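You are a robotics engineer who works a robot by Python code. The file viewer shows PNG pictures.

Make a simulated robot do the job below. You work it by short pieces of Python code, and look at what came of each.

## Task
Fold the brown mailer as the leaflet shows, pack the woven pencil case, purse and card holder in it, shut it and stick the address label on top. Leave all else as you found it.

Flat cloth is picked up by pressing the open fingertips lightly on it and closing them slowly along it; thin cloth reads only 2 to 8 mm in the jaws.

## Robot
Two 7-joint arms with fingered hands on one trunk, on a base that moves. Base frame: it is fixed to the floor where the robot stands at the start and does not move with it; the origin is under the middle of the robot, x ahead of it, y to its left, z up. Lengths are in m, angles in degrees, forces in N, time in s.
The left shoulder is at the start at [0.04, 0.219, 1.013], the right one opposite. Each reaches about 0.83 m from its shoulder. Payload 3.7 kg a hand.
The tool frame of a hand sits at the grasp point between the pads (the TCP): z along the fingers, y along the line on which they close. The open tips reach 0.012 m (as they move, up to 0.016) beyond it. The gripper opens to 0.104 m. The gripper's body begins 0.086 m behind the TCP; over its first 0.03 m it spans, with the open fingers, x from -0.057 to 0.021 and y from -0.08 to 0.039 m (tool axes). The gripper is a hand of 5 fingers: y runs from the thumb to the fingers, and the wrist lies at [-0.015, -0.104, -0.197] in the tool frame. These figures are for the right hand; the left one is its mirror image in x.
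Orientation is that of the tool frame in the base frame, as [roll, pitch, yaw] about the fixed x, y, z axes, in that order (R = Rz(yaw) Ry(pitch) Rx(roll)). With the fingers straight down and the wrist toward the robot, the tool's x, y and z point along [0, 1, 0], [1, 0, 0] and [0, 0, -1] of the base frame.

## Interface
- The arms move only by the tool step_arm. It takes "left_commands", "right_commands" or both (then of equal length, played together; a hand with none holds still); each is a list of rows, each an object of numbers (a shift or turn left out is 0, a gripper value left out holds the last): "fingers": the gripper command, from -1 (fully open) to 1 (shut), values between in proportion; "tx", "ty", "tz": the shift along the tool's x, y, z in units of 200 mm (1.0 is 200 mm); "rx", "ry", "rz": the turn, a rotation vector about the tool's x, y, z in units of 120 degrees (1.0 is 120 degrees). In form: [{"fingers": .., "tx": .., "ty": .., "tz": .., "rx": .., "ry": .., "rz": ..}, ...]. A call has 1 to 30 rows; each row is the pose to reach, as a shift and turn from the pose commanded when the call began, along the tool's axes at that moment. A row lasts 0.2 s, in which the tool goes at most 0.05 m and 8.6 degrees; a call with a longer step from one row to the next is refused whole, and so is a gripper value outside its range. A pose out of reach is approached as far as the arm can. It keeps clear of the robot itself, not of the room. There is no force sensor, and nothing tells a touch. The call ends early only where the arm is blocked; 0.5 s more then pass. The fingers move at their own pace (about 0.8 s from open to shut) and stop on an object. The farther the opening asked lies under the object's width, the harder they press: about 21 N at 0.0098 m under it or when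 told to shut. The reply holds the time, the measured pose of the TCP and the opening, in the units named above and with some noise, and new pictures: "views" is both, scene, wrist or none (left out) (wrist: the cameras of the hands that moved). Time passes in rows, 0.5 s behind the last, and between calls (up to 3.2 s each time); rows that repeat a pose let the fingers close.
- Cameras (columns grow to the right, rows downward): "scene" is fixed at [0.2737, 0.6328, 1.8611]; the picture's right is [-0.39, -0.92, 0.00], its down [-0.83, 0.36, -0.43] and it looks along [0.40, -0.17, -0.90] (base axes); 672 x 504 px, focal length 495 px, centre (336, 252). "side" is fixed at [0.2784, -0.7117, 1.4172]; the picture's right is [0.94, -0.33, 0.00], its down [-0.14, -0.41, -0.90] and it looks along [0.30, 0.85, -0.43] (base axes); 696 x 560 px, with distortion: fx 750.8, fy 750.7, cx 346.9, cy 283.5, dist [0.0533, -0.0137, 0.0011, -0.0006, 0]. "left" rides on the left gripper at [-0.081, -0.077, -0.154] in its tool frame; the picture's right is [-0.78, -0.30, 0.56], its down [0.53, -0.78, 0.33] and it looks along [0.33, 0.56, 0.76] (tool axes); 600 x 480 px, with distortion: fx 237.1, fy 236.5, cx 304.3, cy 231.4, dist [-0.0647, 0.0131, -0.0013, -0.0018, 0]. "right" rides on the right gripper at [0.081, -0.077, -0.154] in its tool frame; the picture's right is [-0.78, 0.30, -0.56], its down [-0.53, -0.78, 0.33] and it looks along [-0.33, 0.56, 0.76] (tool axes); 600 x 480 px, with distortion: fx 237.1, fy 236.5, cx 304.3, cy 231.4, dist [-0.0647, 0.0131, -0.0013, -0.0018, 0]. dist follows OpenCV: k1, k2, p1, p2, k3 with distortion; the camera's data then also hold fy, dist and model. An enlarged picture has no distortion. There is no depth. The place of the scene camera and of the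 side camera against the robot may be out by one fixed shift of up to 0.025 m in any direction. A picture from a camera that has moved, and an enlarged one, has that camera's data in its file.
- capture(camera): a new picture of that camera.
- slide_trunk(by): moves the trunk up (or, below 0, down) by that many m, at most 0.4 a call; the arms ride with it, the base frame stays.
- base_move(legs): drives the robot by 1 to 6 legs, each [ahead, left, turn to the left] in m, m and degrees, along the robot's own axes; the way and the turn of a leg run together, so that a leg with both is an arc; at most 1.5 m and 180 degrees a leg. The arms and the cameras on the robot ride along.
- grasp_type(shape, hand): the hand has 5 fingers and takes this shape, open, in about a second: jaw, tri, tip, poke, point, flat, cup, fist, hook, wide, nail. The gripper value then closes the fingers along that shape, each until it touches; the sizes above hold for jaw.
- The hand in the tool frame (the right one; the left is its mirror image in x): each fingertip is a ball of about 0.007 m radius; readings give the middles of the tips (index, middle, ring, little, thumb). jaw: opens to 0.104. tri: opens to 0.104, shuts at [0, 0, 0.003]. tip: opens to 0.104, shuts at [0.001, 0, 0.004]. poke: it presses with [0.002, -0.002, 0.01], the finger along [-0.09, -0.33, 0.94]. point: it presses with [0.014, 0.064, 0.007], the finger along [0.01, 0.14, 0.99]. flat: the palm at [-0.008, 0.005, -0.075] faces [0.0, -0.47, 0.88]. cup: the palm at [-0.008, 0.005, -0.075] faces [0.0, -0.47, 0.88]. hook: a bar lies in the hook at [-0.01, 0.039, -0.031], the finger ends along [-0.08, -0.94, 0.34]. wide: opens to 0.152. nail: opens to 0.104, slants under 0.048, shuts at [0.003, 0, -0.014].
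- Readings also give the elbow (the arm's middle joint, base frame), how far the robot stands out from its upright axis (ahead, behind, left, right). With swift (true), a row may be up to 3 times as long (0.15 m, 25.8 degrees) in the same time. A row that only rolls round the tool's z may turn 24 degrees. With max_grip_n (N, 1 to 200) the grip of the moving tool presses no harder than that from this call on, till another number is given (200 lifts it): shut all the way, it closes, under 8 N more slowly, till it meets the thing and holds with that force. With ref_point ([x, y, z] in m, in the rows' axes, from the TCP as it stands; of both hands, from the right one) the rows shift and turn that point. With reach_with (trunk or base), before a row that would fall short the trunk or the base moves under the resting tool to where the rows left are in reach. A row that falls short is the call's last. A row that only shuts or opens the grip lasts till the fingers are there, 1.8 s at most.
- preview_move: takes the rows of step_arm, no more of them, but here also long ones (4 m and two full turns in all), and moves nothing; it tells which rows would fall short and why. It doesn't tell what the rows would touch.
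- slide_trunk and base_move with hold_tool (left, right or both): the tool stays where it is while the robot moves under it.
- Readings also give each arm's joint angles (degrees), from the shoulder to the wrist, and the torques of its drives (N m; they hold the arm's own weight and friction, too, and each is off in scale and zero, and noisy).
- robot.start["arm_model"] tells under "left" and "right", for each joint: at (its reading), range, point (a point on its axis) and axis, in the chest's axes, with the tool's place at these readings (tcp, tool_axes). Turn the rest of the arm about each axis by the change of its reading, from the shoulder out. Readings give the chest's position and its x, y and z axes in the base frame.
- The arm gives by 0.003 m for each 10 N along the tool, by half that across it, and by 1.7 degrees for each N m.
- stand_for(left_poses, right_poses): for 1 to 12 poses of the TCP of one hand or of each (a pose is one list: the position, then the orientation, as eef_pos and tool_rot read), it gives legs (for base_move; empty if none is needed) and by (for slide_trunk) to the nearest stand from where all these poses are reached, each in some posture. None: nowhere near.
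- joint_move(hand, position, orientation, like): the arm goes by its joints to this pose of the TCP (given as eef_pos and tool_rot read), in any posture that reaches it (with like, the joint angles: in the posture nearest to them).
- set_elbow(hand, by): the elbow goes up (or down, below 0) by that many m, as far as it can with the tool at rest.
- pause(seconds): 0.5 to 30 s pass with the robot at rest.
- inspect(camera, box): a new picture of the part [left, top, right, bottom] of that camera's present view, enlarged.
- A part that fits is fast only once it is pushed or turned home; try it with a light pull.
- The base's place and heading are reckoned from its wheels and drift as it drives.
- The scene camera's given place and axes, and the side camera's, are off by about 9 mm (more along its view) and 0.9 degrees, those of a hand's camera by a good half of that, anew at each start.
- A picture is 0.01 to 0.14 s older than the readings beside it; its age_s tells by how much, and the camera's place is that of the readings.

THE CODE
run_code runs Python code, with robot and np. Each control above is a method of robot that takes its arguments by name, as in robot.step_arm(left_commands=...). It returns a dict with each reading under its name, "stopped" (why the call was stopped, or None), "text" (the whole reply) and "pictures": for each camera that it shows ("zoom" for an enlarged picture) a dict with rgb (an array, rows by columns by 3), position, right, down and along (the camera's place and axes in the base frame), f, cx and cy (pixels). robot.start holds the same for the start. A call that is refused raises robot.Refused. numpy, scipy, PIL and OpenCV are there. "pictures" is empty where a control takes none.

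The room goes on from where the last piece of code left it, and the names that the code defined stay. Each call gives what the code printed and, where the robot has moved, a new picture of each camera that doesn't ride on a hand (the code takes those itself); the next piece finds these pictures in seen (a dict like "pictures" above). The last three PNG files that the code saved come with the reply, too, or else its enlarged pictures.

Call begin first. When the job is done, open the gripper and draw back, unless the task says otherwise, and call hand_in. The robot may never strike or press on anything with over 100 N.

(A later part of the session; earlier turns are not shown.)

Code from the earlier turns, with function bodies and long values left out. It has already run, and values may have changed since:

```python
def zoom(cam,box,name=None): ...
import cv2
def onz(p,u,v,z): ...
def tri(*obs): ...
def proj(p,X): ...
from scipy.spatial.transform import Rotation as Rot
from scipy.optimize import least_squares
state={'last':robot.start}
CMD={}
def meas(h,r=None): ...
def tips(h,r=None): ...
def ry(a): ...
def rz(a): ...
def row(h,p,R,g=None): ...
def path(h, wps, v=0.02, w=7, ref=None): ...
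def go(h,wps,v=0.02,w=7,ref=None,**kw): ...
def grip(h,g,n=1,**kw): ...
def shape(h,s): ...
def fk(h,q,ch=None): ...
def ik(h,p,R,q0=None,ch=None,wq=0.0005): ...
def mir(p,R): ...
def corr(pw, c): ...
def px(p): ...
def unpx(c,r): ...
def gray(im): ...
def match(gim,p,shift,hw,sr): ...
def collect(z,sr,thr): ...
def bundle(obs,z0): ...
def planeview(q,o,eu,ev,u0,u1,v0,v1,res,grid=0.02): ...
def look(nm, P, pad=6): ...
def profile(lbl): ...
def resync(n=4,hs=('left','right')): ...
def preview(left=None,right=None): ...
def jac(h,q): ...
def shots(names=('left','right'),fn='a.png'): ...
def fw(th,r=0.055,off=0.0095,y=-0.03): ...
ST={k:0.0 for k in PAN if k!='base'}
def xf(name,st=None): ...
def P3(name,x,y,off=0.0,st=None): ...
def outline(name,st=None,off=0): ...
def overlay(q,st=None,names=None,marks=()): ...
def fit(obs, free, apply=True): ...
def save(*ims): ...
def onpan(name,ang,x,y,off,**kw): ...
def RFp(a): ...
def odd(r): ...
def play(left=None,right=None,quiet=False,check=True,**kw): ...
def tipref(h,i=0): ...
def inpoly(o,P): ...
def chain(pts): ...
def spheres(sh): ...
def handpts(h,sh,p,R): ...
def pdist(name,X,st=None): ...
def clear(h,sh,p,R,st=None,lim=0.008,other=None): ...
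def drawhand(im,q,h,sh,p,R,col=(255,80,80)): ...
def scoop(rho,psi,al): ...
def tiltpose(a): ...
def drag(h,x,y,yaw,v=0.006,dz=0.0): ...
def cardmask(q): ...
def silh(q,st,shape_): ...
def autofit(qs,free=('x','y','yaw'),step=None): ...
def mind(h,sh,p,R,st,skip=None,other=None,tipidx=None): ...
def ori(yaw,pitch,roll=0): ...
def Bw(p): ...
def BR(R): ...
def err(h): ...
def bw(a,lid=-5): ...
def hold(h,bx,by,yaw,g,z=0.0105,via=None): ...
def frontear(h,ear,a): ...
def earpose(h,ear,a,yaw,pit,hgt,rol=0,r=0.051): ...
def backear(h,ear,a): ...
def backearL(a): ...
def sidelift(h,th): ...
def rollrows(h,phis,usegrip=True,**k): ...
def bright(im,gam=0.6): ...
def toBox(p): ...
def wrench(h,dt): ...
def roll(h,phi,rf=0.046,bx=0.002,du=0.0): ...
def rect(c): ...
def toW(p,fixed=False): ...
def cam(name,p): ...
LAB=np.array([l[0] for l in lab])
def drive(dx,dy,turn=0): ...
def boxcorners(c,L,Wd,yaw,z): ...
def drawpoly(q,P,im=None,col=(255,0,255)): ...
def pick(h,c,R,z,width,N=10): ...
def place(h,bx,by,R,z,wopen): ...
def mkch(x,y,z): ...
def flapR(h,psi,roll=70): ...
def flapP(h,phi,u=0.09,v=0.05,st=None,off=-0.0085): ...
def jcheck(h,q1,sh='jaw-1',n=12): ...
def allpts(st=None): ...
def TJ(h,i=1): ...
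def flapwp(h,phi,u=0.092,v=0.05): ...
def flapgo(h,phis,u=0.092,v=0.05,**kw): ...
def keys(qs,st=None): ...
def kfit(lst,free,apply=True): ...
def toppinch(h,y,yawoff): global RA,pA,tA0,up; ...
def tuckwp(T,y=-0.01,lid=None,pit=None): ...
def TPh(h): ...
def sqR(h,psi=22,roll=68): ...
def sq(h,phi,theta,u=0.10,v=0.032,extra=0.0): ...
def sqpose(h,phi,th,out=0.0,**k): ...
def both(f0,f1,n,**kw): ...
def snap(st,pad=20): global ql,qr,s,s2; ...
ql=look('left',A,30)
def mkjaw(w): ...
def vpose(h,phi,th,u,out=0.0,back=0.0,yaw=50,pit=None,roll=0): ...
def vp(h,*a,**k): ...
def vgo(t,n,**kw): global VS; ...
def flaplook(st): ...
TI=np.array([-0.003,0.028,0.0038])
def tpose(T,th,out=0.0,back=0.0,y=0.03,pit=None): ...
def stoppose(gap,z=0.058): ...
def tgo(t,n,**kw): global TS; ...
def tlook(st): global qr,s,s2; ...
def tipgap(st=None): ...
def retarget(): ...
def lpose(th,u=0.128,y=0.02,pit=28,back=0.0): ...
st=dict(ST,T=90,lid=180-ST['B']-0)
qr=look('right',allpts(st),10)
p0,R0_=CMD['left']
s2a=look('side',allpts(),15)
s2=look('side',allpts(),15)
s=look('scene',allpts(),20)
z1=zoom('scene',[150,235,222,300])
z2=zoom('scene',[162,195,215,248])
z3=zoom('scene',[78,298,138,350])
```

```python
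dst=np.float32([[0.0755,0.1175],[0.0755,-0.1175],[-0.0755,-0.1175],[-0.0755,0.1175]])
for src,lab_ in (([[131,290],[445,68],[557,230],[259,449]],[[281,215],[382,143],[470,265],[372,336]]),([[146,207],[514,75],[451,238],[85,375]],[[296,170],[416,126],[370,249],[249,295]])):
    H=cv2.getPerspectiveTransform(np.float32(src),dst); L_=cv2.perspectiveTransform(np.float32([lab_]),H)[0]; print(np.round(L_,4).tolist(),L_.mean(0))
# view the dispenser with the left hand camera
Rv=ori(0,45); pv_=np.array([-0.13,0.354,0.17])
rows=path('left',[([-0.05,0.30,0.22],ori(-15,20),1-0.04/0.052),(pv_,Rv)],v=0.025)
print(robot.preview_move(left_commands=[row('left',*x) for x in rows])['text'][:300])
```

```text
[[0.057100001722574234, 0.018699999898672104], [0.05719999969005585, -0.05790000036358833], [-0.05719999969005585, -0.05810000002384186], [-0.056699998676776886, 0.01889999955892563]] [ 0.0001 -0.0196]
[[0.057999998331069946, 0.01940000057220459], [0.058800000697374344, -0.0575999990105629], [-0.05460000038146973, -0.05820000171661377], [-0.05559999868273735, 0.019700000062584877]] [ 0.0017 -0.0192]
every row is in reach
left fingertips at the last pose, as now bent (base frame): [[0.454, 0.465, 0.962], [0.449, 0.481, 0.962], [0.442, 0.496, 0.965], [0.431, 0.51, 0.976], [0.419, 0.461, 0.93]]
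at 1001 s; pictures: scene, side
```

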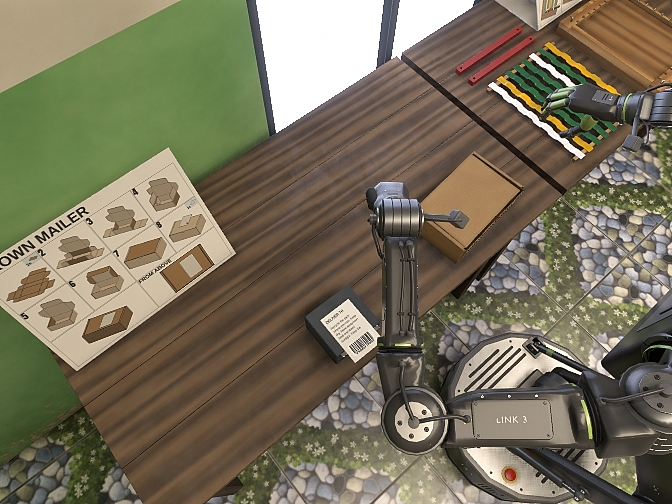

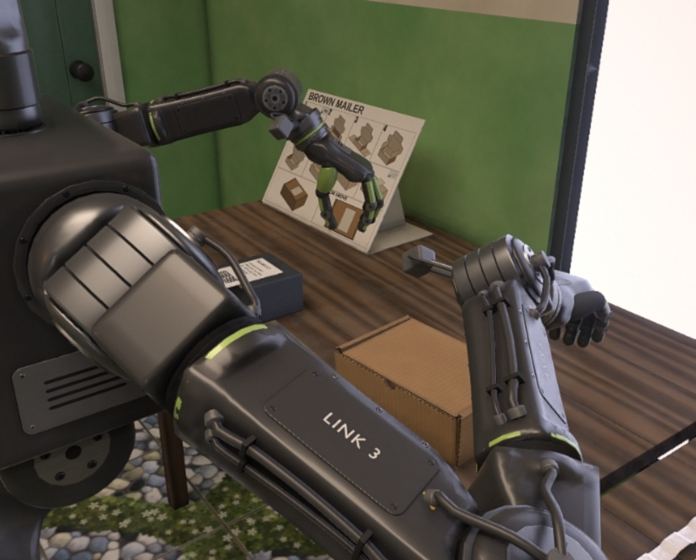

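```python
LBT=np.array([0.0005,-0.0195])
for c in((-0.54,0.05,0.395),(-0.56,0.10,0.395),(-0.58,0.05,0.34),(-0.6,0.15,0.34)):
    ch=mkch(*c); print(c)
    for pit,p in((80,[-0.092,0.354,0.075]),(70,[-0.22,0.354,0.11]),(55,[-0.025,-0.087,0.095])):
        q,e,a=ik('left',np.array(p),ori(0,pit),[20,35,-60,110,-50,-70,100],ch); print('  ',pit,p,np.round(q),round(e,4),np.round(fk('left',q,ch)[2][3],2))
```

```text
(-0.54, 0.05, 0.395)
   80 [-0.092, 0.354, 0.075] [ 16.  57. -74.  93. -96. -84. 144.] 0.0 [-0.44  0.52  0.21]
   70 [-0.22, 0.354, 0.11] [ -1.  74. -77. 121. -96. -91. 134.] 0.0 [-0.5   0.57  0.29]
   55 [-0.025, -0.087, 0.095] [ 31.  -7. -75.  76. -64. -74.  89.] 0.0 [-0.34  0.21  0.13]
(-0.56, 0.1, 0.395)
   80 [-0.092, 0.354, 0.075] [ 19.  50. -75.  93. -95. -81. 138.] 0.0 [-0.45  0.55  0.19]
   70 [-0.22, 0.354, 0.11] [  2.  66. -76. 122. -95. -86. 125.] 0.0 [-0.51  0.6   0.25]
   55 [-0.025, -0.087, 0.095] [ 35. -18. -75.  60. -64. -72.  94.] 0.0 [-0.35  0.2   0.16]
(-0.58, 0.05, 0.34)
   80 [-0.092, 0.354, 0.075] [ 19.  60. -69. 100. -91. -75. 141.] 0.0 [-0.48  0.53  0.18]
   70 [-0.22, 0.354, 0.11] [  4.  80. -72. 129. -88. -85. 131.] 0.0 [-0.53  0.58  0.27]
   55 [-0.025, -0.087, 0.095] [ 38.  -8. -71.  78. -56. -72.  82.] 0.0 [-0.34  0.2   0.1 ]
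(-0.6, 0.15, 0.34)
   80 [-0.092, 0.354, 0.075] [ 23.  46. -71. 100. -90. -73. 126.] 0.0 [-0.46  0.58  0.13]
   70 [-0.22, 0.354, 0.11] [  7.  60. -70. 132. -86. -78. 109.] 0.0 [-0.53  0.63  0.17]
   55 [-0.025, -0.087, 0.095] [ 56. -21. -90.  55. -37. -72. 100.] 0.0054 [-0.32  0.24  0.18]
at 1001 s; pictures: none, as the robot has not moved
```

```python
drive(-0.07,0.12)
gL=1-0.04/0.052
go('left',[([-0.10,0.33,0.2],ori(-15,25),gL),([-0.17,0.354,0.15],ori(0,50))],v=0.025)
DP=np.vstack([LAB,[[-0.075,0.295,0],[-0.075,0.41,0],[0.037,0.295,0.075]]])
q1=look('left',DP,10)
go('left',[([-0.16,0.354,0.085],ori(0,78))],v=0.015)
q2=look('left',DP,10); s=look('scene',DP,8)
save(drawpoly(q1,LAB),bright(q2['rgb']),drawpoly(s,LAB))
```

```text
None [] [0.0976, 0.0828, 16.6] [-0.5575  0.0825  0.3922]
left W [-0.1679  0.3528  0.1477] err mm [ 2.1 -1.2 -2.3] deg 0.2 w 0.0389 q [10.5, 79.3, -64.7, 140.3, -57.1, -68.5, 112.3] elb [-0.5   0.61  0.32]
left W [-0.1593  0.3535  0.0847] err mm [ 0.7 -0.5 -0.3] deg 0.4 w 0.0389 q [7.3, 58.4, -71.3, 105.6, -98.3, -84.2, 134.9] elb [-0.49  0.56  0.21]
at 1007 s; pictures: scene, side, a.png, b.png, c.png
```

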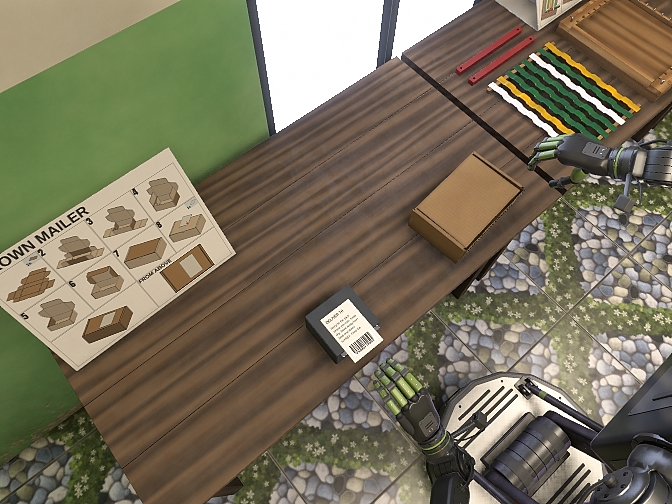

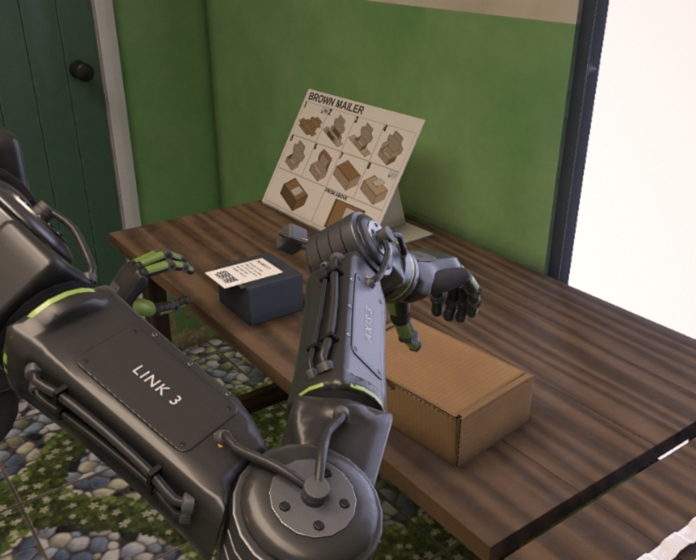

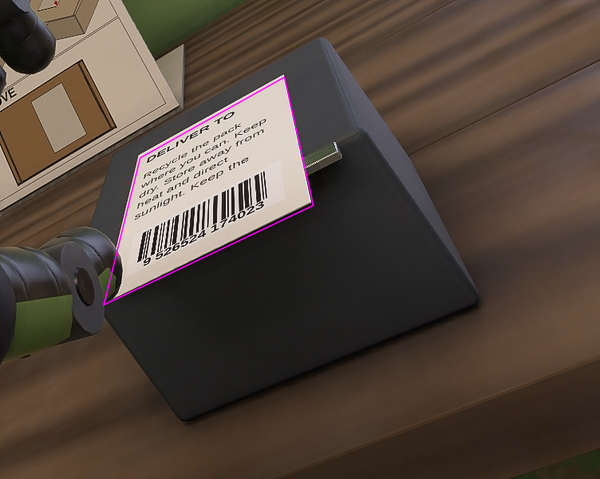

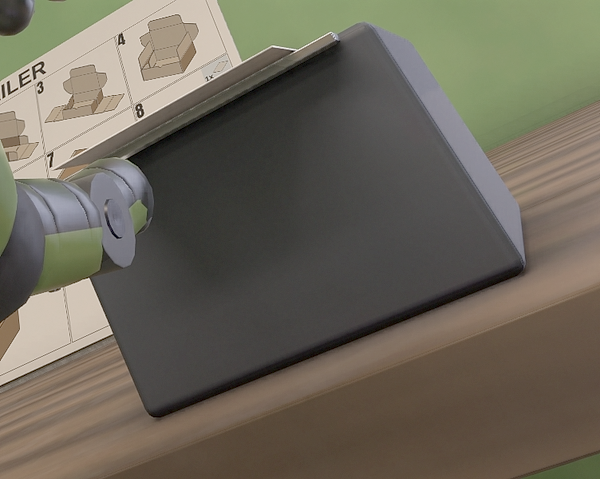

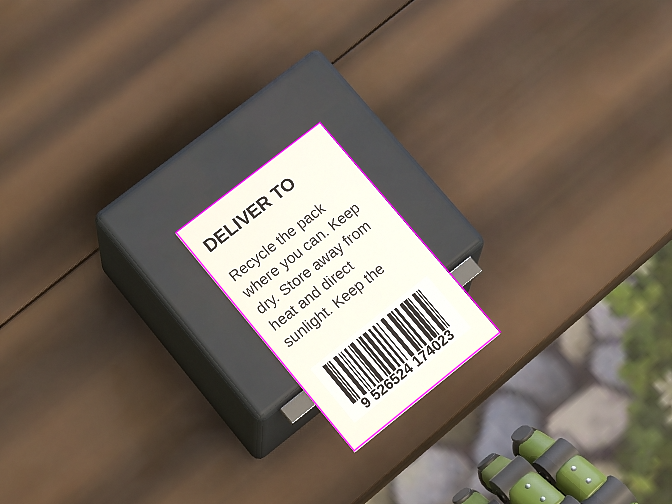

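```python
print(tri((s,482,272),(q1,342,157),(q2,338,38)), tri((s,500,333),(q1,313,207),(q2,272,46)))
print(onz(s,296,424,0.074),onz(s,355,452,0.075))
RL=ori(-0.9,80)
pL=np.array([-0.0945,0.349,0.0755])
go('left',[(pL+[-0.035,0,0.003],RL,1-0.03/0.052)],v=0.01,quiet=True)
go('left',[(pL,RL)],v=0.005)
print(np.round(tips('left'),4))
q2=look('left',DP,10); s=look('scene',DP,8); s2=look('side',DP,15)
save(bright(q2['rgb']),s['rgb'],s2['rgb'])
```

```text
(array([-0.0807,  0.305 ,  0.0731]), [0.0006, 0.0005, 0.0001]) (array([-0.105 ,  0.3174,  0.0757]), [0.0005, 0.0009, 0.0008])
[-0.0803  0.4035  0.074 ] [-0.1036  0.3929  0.075 ]
left W [-0.0954  0.3482  0.0749] err mm [-0.9 -0.8 -0.6] deg 0.2 w 0.0288 q [14.1, 51.6, -69.0, 94.7, -97.9, -78.3, 139.5] elb [-0.46  0.54  0.18]
[[-0.0883  0.3427  0.0966]
 [-0.0873  0.3584  0.096 ]
 [-0.0897  0.3749  0.0973]
 [-0.1024  0.392   0.1016]
 [-0.0965  0.3481  0.0518]]
at 1011 s; pictures: scene, side, a.png, b.png, c.png
```

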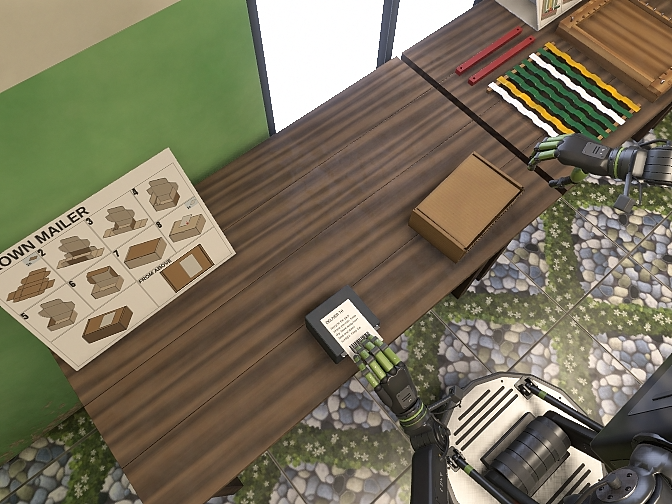

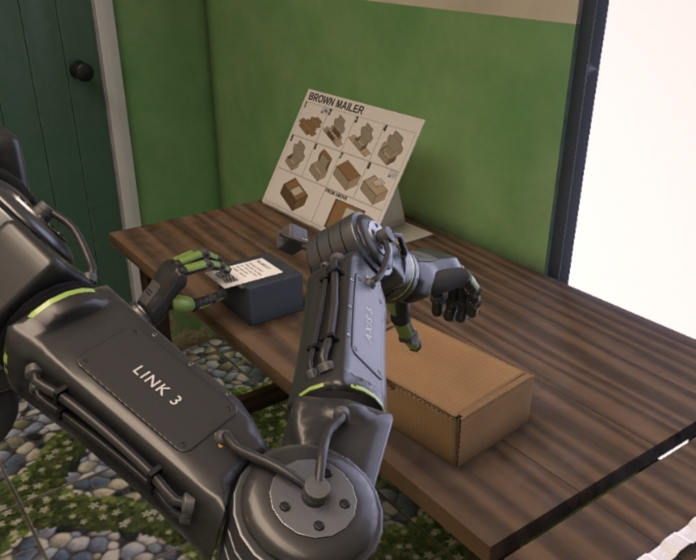

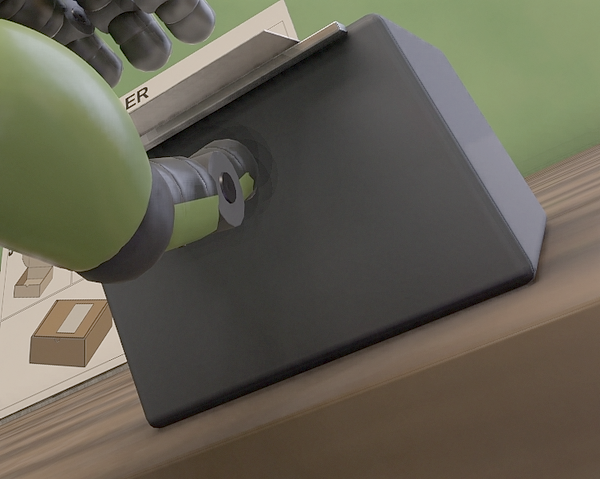

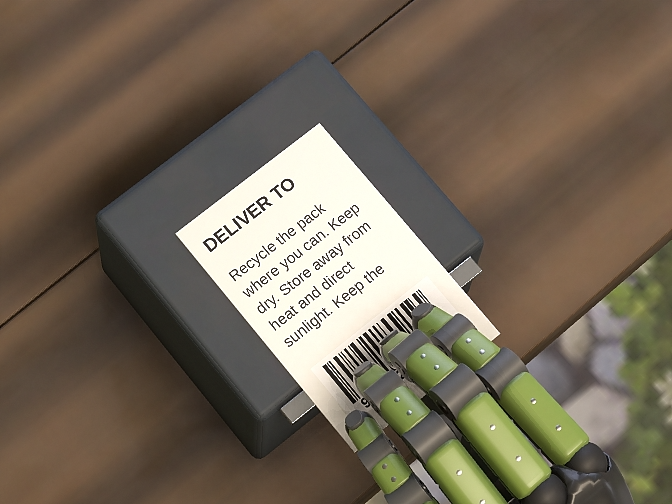

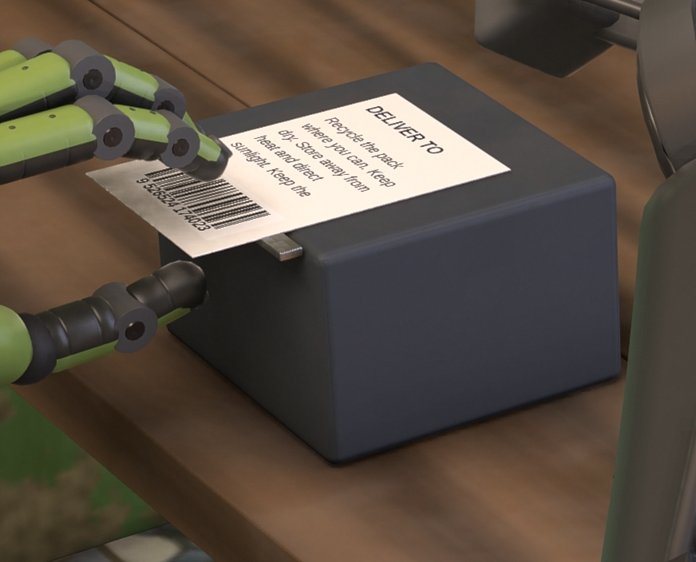

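```python
pL=pL+[0.002,0,0]
go('left',[(pL,RL)],v=0.003,quiet=True)
for w in(0.018,0.009,0.003):
    grip('left',1-w/0.052,quiet=True,max_grip_n=15); print(state['last']['left_grip_width'],np.array(state['last']['left_fingertips'])[:,1])
grip('left',1,n=2); print(np.array(state['last']['left_fingertips']))
tL0=np.array(state['last']['left_joint torques'])
q2=look('left',DP,10); s=look('scene',DP,8); s2=look('side',DP,15)
save(bright(q2['rgb']),drawpoly(s,LAB),s2['rgb'])
```

```text
0.0185 [ 0.0146  0.0161  0.0172  0.0185 -0.0166]
0.0095 [ 0.0096  0.0109  0.0126  0.0137 -0.0079]
0.0063 [ 0.008   0.0088  0.0074  0.0081 -0.0045]
left W [-0.0926  0.3483  0.0741] err mm [-0.1 -0.7 -1.4] deg 0.4 w 0.0045 q [14.4, 51.4, -69.0, 94.2, -98.0, -78.1, 139.7] elb [-0.46  0.54  0.19]
[[-0.006   0.0067  0.0031]
 [ 0.0104  0.0083  0.0035]
 [ 0.0285  0.0074  0.0004]
 [ 0.0424  0.0076 -0.0124]
 [-0.0013 -0.0044  0.0009]]
at 1015 s; pictures: scene, side, a.png, b.png, c.png
```

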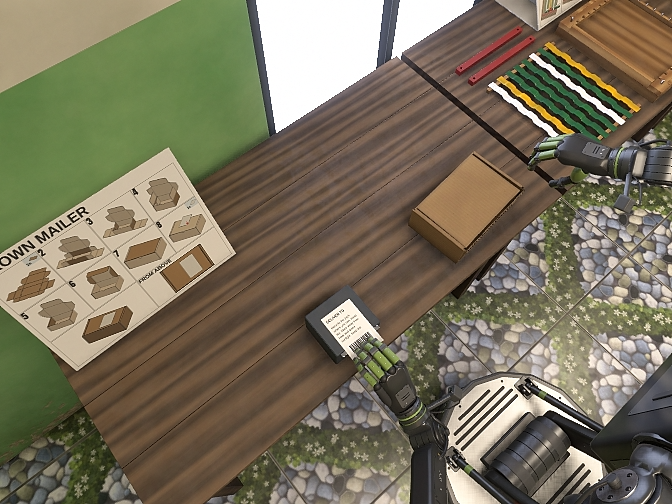

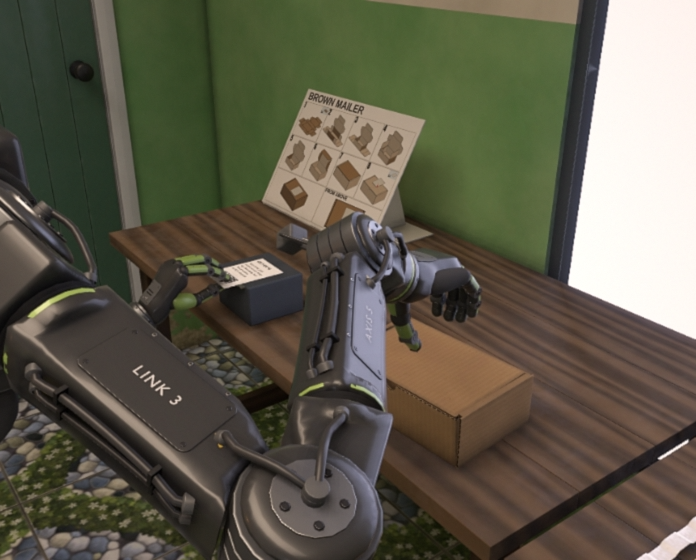

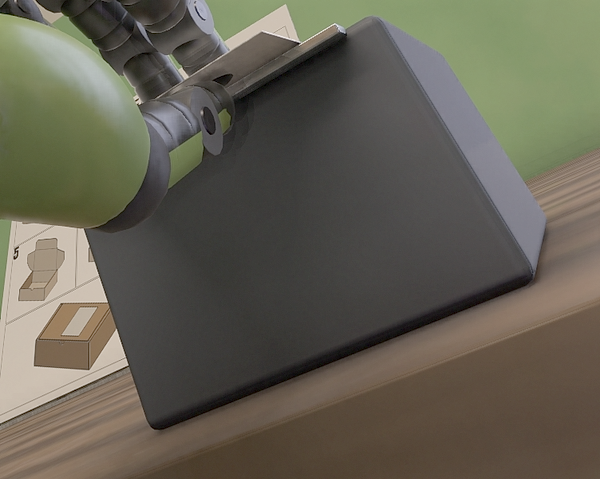

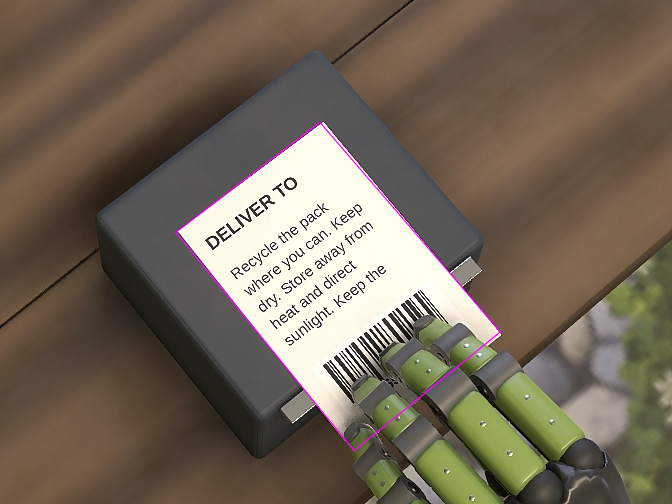

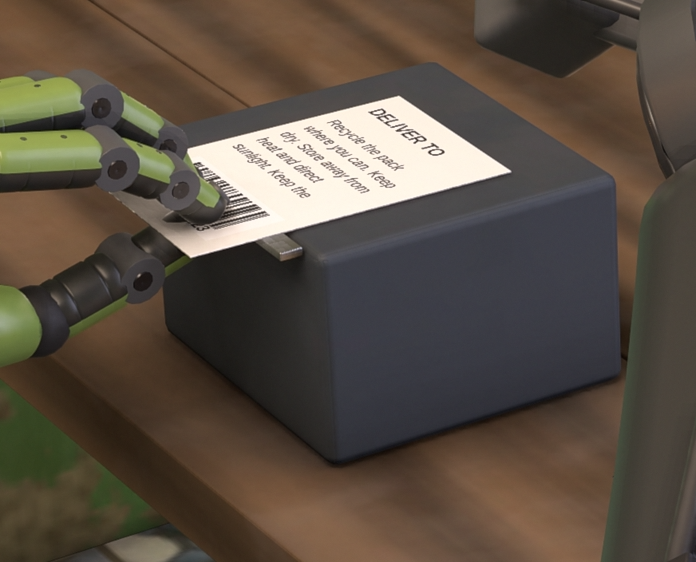

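```python
go('left',[(pL+[-0.02,0,0.004],RL)],v=0.003)
print(np.array(state['last']['left_fingertips']))
q2=look('left',DP,20); s=look('scene',DP,12); s2=look('side',DP,25)
save(bright(q2['rgb']),drawpoly(s,LAB),s2['rgb'])
```

```text
left W [-0.1132  0.3486  0.0771] err mm [-0.7 -0.4 -2.4] deg 0.3 w 0.0041 q [12.1, 53.1, -69.2, 97.3, -98.6, -79.9, 138.5] elb [-0.47  0.54  0.19]
[[-0.0069  0.0078  0.003 ]
 [ 0.0098  0.0086  0.0032]
 [ 0.0264  0.0056  0.0002]
 [ 0.0424  0.0076 -0.0124]
 [-0.0013 -0.0044  0.0009]]
at 1017 s; pictures: scene, side, a.png, b.png, c.png
```

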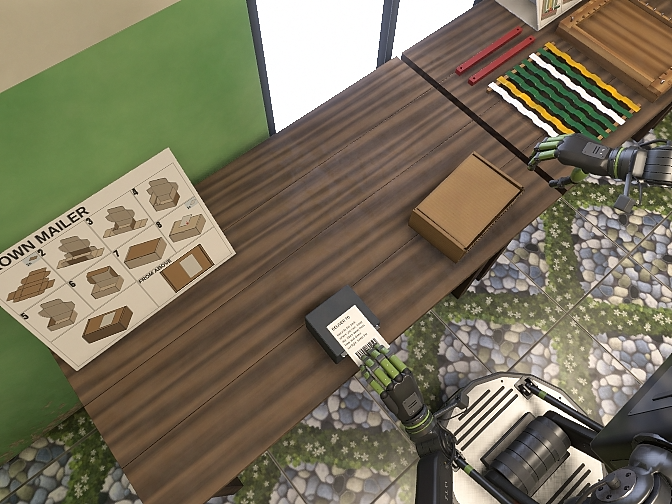

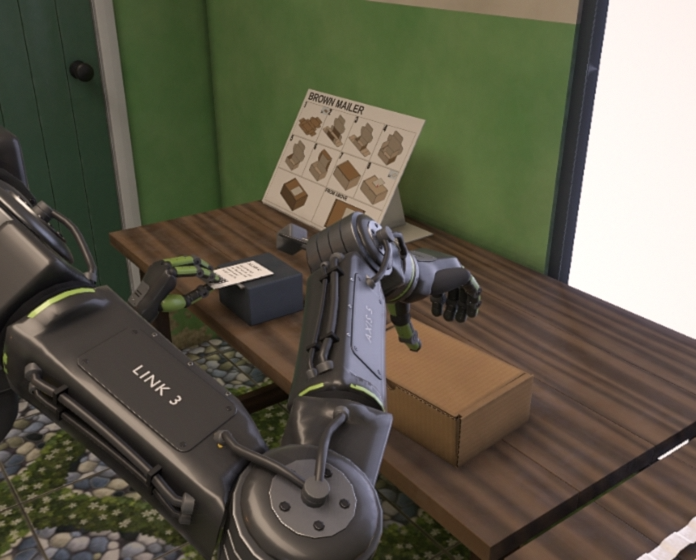

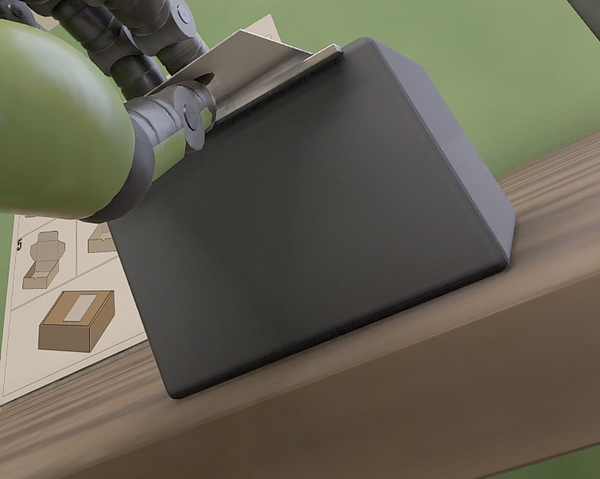

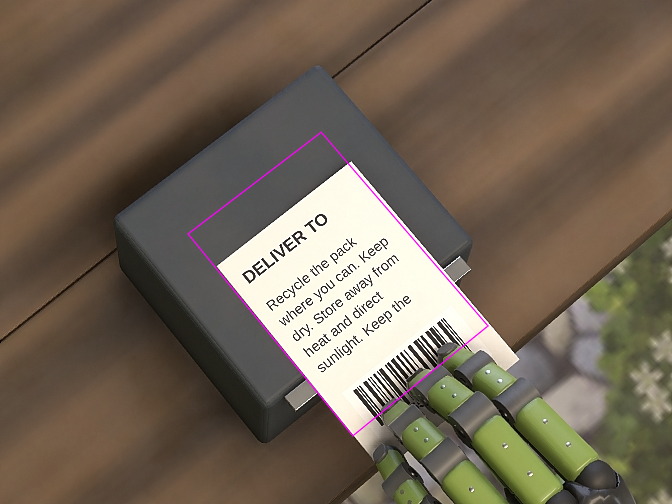

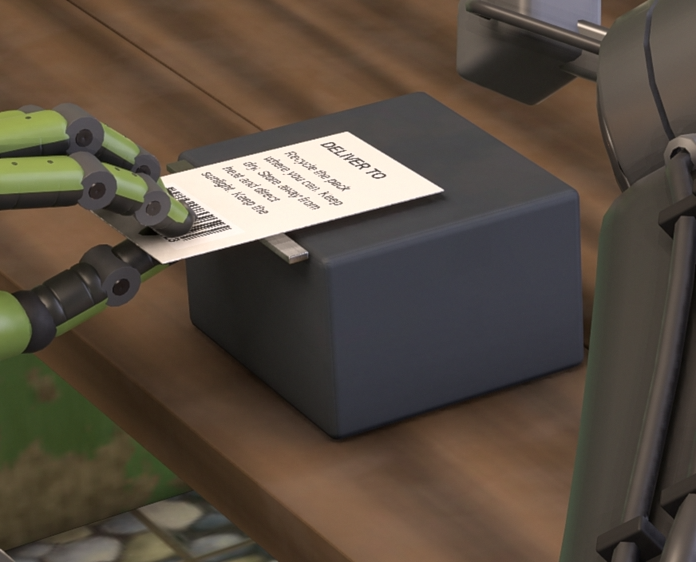

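```python
go('left',[(pL+[-0.03,0,0.03],RL,None,0.004),(pL+[-0.03,0,0.085],RL,None,0.007)])
print(np.array(state['last']['left_fingertips']))
p,R=meas('left'); DP2=np.array([p+[-0.03,-0.05,0.02],p+[-0.03,0.05,0.02],p+[0.11,-0.05,-0.06],p+[0.11,0.05,0.02],p+[0.11,0.05,-0.06],p+[0.11,-0.05,0.02]])
q2=look('left',DP2,20); s=look('scene',DP2,8); s2=look('side',DP2,12)
save(bright(q2['rgb']),s['rgb'],s2['rgb'])
```

```text
left W [-0.1224  0.3489  0.1592] err mm [ 0.1 -0.1 -1.3] deg 0.2 w 0.0038 q [12.7, 63.2, -67.1, 115.7, -92.1, -77.7, 129.2] elb [-0.48  0.58  0.24]
[[-0.0069  0.0078  0.003 ]
 [ 0.0115  0.0072  0.002 ]
 [ 0.0268  0.0047 -0.0006]
 [ 0.0423  0.0064 -0.0128]
 [-0.0009 -0.004   0.0012]]
at 1020 s; pictures: scene, side, a.png, b.png, c.png
```

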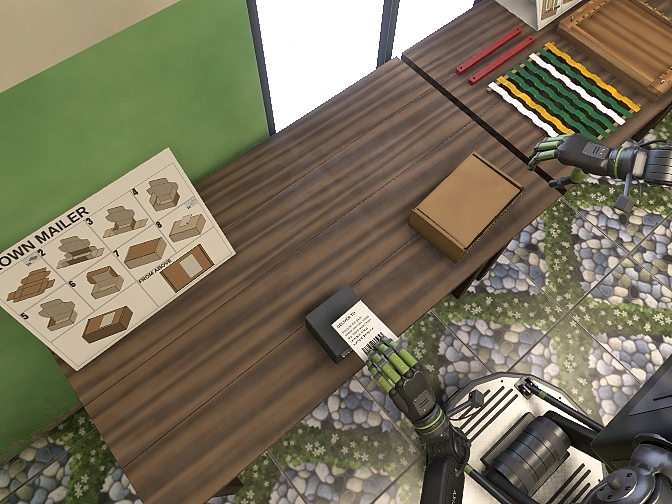

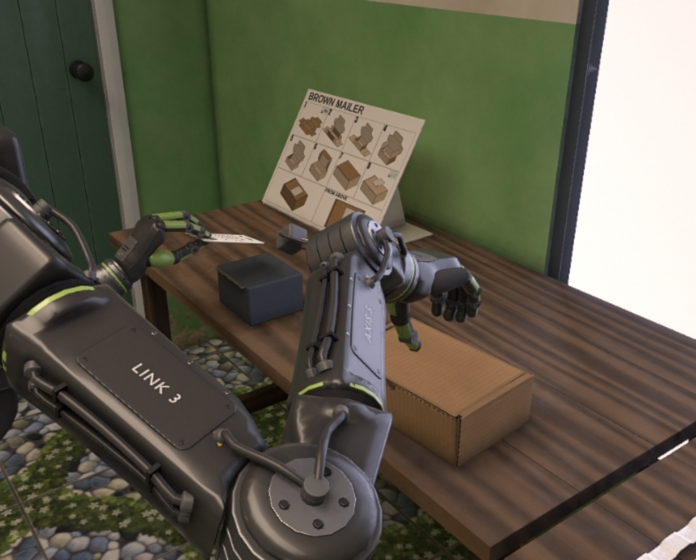

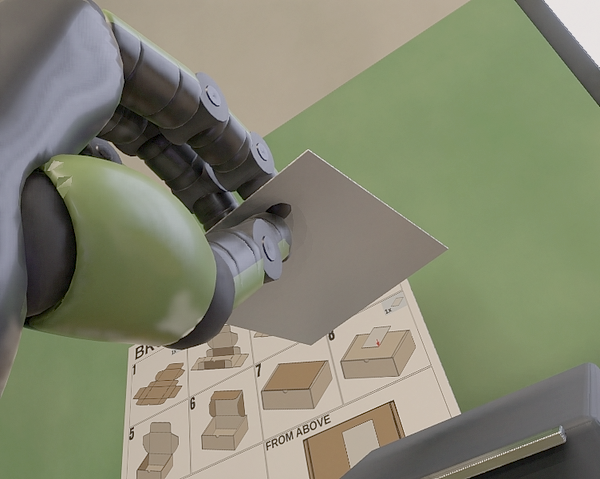

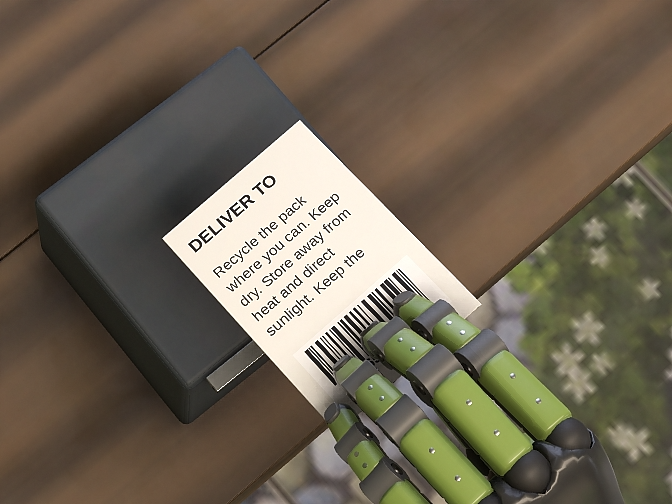

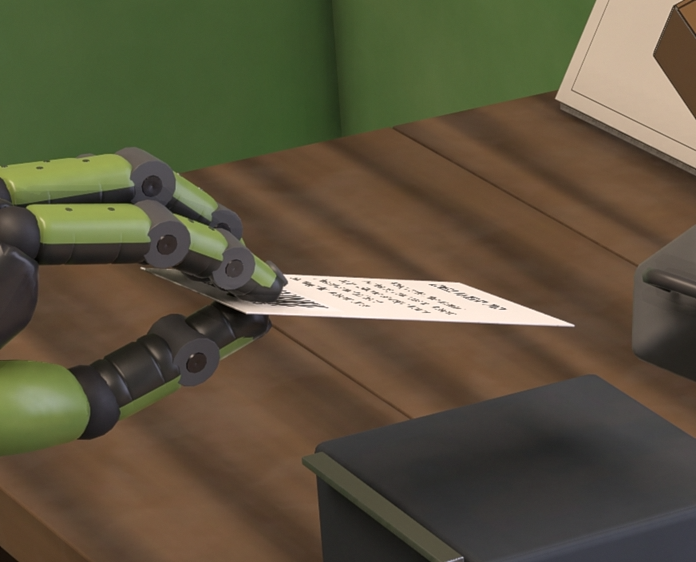

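```python
LL,LW=0.114,0.0765
LC=np.array([[LL/2,-LW/2,0],[LL/2,LW/2,0],[-LL/2,LW/2,0],[-LL/2,-LW/2,0]])  # far-right, far-left, near-left, near-right
def labfit(obs,x0):
    def pts(x): return x[:3]+LC@Rot.from_euler('xyz',x[3:],degrees=True).as_matrix().T
    f=lambda x: np.concatenate([proj(q,pts(x)[i])[0]-(u,v) for q,i,u,v in obs])
    r=least_squares(f,x0); print(np.round(r.x,4),'res',np.round(r.fun,1)); return r.x,pts(r.x)
p,R=meas('left')
xl,Pl=labfit([(q2,0,448,248),(s,0,301,121),(s2,0,574,326),(q2,1,311,344),(s,1,163,238),(s2,1,462,280),(q2,3,307,150),(s,3,481,306),(s2,3,246,314),(s2,2,140,267)],np.r_[p+[0.04,0,-0.015],0,20,0])
Rl=Rot.from_euler('xyz',xl[3:],degrees=True).as_matrix()
print(np.round(Pl,4)); print('in tool',np.round((Pl-p)@R,4)); print('tips in label',np.round((tips('left')-xl[:3])@Rl,4))
LT_p=R.T@(xl[:3]-p); LT_R=R.T@Rl
```

```text
[-0.0785  0.3542  0.1481 -7.3428 14.8078 -2.    ] res [ 3.6 -0.1 -1.  -3.1 -1.2 -1.   1.8  0.5 -3.1 -2.4 -3.3  0.7  3.   1.5
 -0.8 -1.8 -3.8 -1.7 -2.5 -0.8]
[[-0.0235  0.3143  0.1382]
 [-0.0233  0.3902  0.1288]
 [-0.1335  0.3941  0.1579]
 [-0.1336  0.3181  0.1674]]
in tool [[-0.0334 -0.0035  0.1014]
 [ 0.0425 -0.0131  0.1023]
 [ 0.045  -0.0033 -0.0113]
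 [-0.0309  0.0063 -0.0122]]
tips in label [[-0.0426 -0.0145  0.0058]
 [-0.0439  0.0038  0.0074]
 [-0.0466  0.0193  0.0066]
 [-0.0593  0.0343  0.0091]
 [-0.0435 -0.0071 -0.0053]]
at 1020 s; pictures: none, as the robot has not moved
```

```python
drive(0.05,-0.115)
shape('right','point')
go('right',[([0.0,-0.30,0.24],ori(40,0))],v=0.02)
TOPC=np.array([Bw([sx*0.076,sy*0.1175,z]) for sx in(1,-1) for sy in(1,-1) for z in(0,0.078)])
s=look('scene',TOPC,8); s2=look('side',TOPC,12); qr=look('right',TOPC,12)
ST.update(T=90,DL=88,DR=88,lid=180-ST['B']+1)
save(overlay(s,None,['lid','SL','SR','F']),overlay(s2,None,['lid','SL','SR','F']),overlay(qr,None,['lid','SL','SR','F']))
```

```text
None [] [0.1768, -0.0151, 16.6] [-0.5073 -0.0351  0.3913]
right W [-0.0001 -0.298   0.2427] err mm [-0.1  2.   2.7] deg 0.3 w 0.0962 q [59.8, 57.0, -39.5, 101.6, 80.8, -79.3, -4.5] elb [-0.3  -0.51  0.31]
at 1026 s; pictures: scene, side, a.png, b.png, c.png
```

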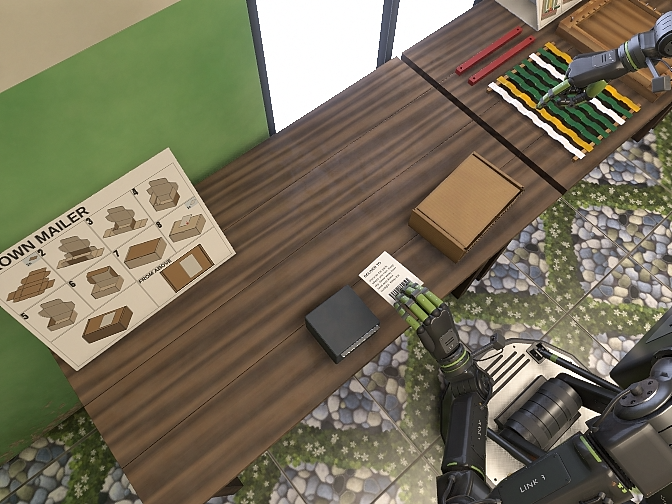

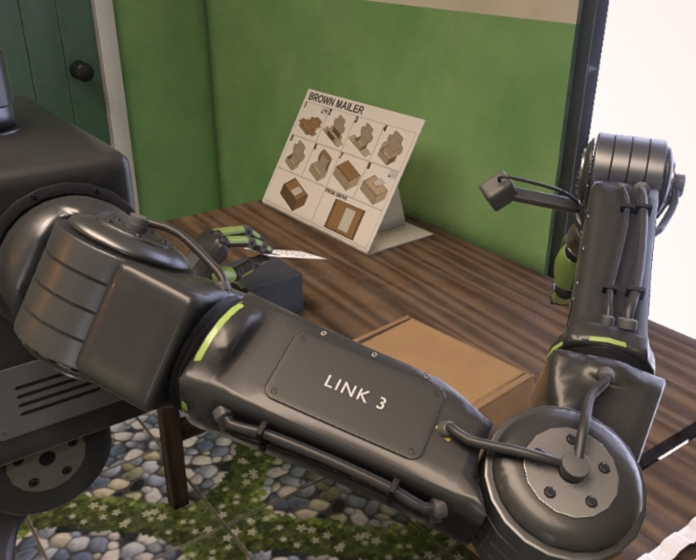

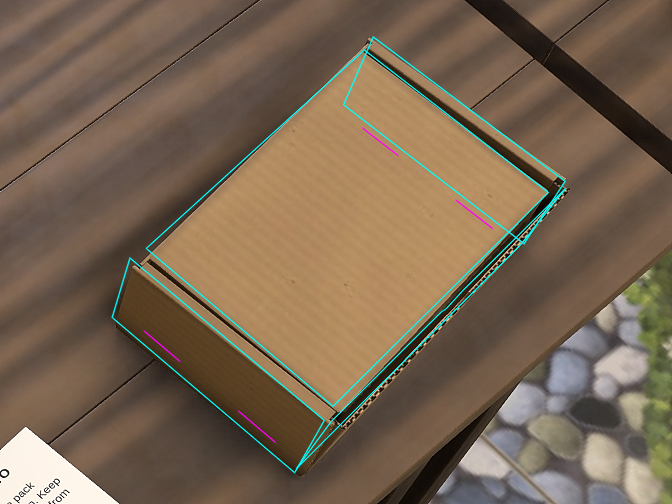

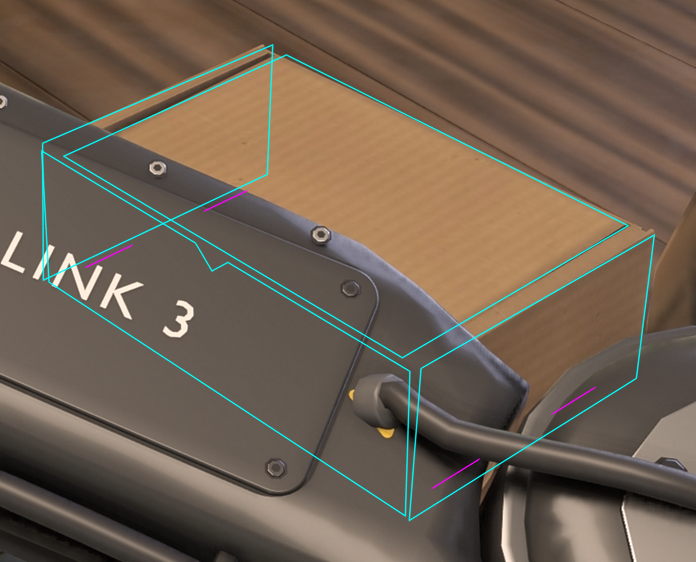

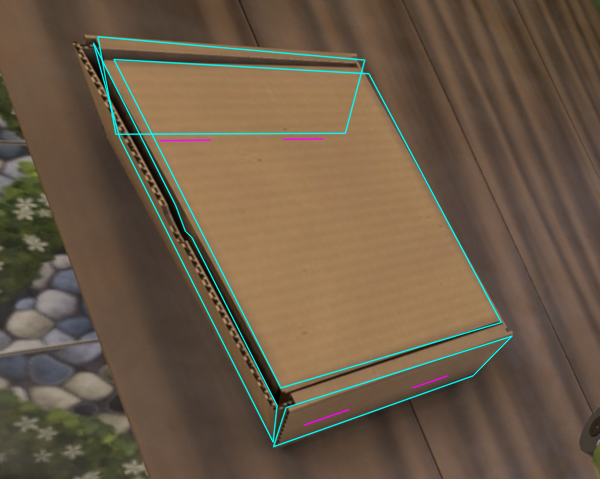

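```python
def lidpts(x): return x[:3]+np.array([[1,-1,0],[1,1,0],[-1,1,0],[-1,-1,0]])*[x[5]/2,x[6]/2,0]@(rz(x[3])@ry(x[4])).T
obs=[(s,0,366,51),(s,1,150,258),(s,2,338,413),(s,3,549,191),(qr,1,361,67),(qr,2,100,61),(qr,3,279,390),(qr,0,503,325),(s2,1,272,57),(s2,0,629,226)]
r=least_squares(lambda x:np.concatenate([proj(q,lidpts(x)[i])[0]-(u,v) for q,i,u,v in obs]),[0.02,-0.064,0.077,6,0,0.145,0.21]); XL=r.x; print(np.round(XL,4),np.round(r.fun,1))
ST.update(x=XL[0],y=XL[1],yaw=XL[3],F=85.5,B=90.5,lid=90.5)
RLID=rz(XL[3])@ry(XL[4]); TGT=XL[:3]+RLID@np.r_[LBT,0]; print('target',TGT)
FE=TGT+RLID@[LL/2,0,0]
def labpose(tilt,h=0.0,dx=0.0,dy=0.0,dyaw=0.0,rel=0.0):
    # label with its far edge h above the target line, tilted; rel = extra hand pitch (label turned in the pinch)
    Rl=RLID@rz(dyaw)@ry(tilt); c=FE+RLID@[dx,dy,h+0.0004]-Rl@[LL/2,0,0]
    R=Rl@LT_R.T; p=c-R@LT_p
    if rel:
        pin=p+R@[0,0.001,0.002]; R=Rot.from_rotvec(Rl[:,1]*np.radians(rel)).as_matrix()@R; p=pin-R@[0,0.001,0.002]
    return p,R
def presspose(z=0.0,lx=0.045,ly=0.0,yaw=60,pit=-6):
    R=BR(ori(yaw,pit)); return TGT+RLID@[lx,ly,0.007+z]-R@TPh('right'),R
pp,Rp=presspose(0.003)
for tilt,rel in((22,0),(18,0),(13,8),(12,14)):
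    p,R=labpose(tilt,rel=rel); print(tilt,rel,np.round(p,4),np.round(ik('left',p,R,[24,12,-80,93,-83,-79,98])[0]),clear('left','jaw1',p,R,None,0.02,('right','point',pp,Rp)))
print(np.round(ik('right',pp,Rp)[0]),clear('right','point',pp,Rp,None,0.02))
```

```text
[ 0.0184 -0.0646  0.0744  6.0545 -1.5717  0.1451  0.2117] [-1.1 -0.6 -1.7 -0.9  0.2  0.4  2.3  0.4 -1.8  1.8  1.3 -1.3  1.9  4.
 -3.1 -2.6  1.5 -1.6 -2.3  0.2]
target [ 0.021  -0.0839  0.0744]
22 0 [-0.0172 -0.0947  0.1107] [ 28.   3. -80.  82. -85. -80.  93.] {'F:t': 12, 'T:t': 14, 'lid:t': 14}
18 0 [-0.0194 -0.095   0.1039] [ 28.   3. -81.  77. -89. -82.  97.] {'F:t': 2, 'T:t': 6, 'lid:t': 6}
13 8 [-0.0215 -0.0952  0.0956] [ 27.   3. -81.  78. -87. -82.  96.] {'F:t': -3, 'T:t': 0, 'lid:i': 15, 'lid:m': 16, 'lid:r': 20, 'lid:t': 0}
12 14 [-0.0218 -0.0952  0.0941] [ 26.   3. -79.  82. -82. -80.  92.] {'F:t': -1, 'T:t': 1, 'lid:i': 13, 'lid:m': 15, 'lid:r': 18, 'lid:t': 1}
[ 60.  27. -55.  75.  74. -74. -30.] {'lid:i': -1}
at 1026 s; pictures: none, as the robot has not moved
```

```python
XL[2]=0.0758; XL[4]=-1.2
RLID=rz(XL[3])@ry(XL[4]); TGT=XL[:3]+RLID@np.r_[LBT,0]; FE=TGT+RLID@[LL/2,0,0]
TQ=TGT+LC@RLID.T
p,R=labpose(21,0.015)
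go('left',[(CMD['left'][0]+[0,-0.03,0.015],None),(p+[-0.01,0.05,0.04],R),(p+[0,0,0.02],R)],v=0.015,w=4,quiet=True)
go('left',[(p,R)],v=0.006)
def labpred():
    p,R=meas('left'); return p+R@LT_p+LC@(R@LT_R).T
def lablook():
    global s,qr,ql,s2
    Pp=labpred(); A=np.vstack([Pp,TQ]); s=look('scene',A,8); qr=look('right',A,12); s2=look('side',A,12); ql=look('left',A,15)
    out=[]
    for q in(s,qr,s2):
        im=drawpoly(q,TQ); im=drawpoly(q,Pp,im,(0,255,255)); out.append(im)
    save(*out)
lablook()
```

```text
left W [-0.0191 -0.0948  0.1264] err mm [-1.2 -0.   0.6] deg 0.3 w 0.0014 q [23.5, 3.2, -73.7, 85.0, -89.7, -75.4, 89.8] elb [-0.34  0.18  0.1 ]
at 1033 s; pictures: scene, side, a.png, b.png, c.png
```

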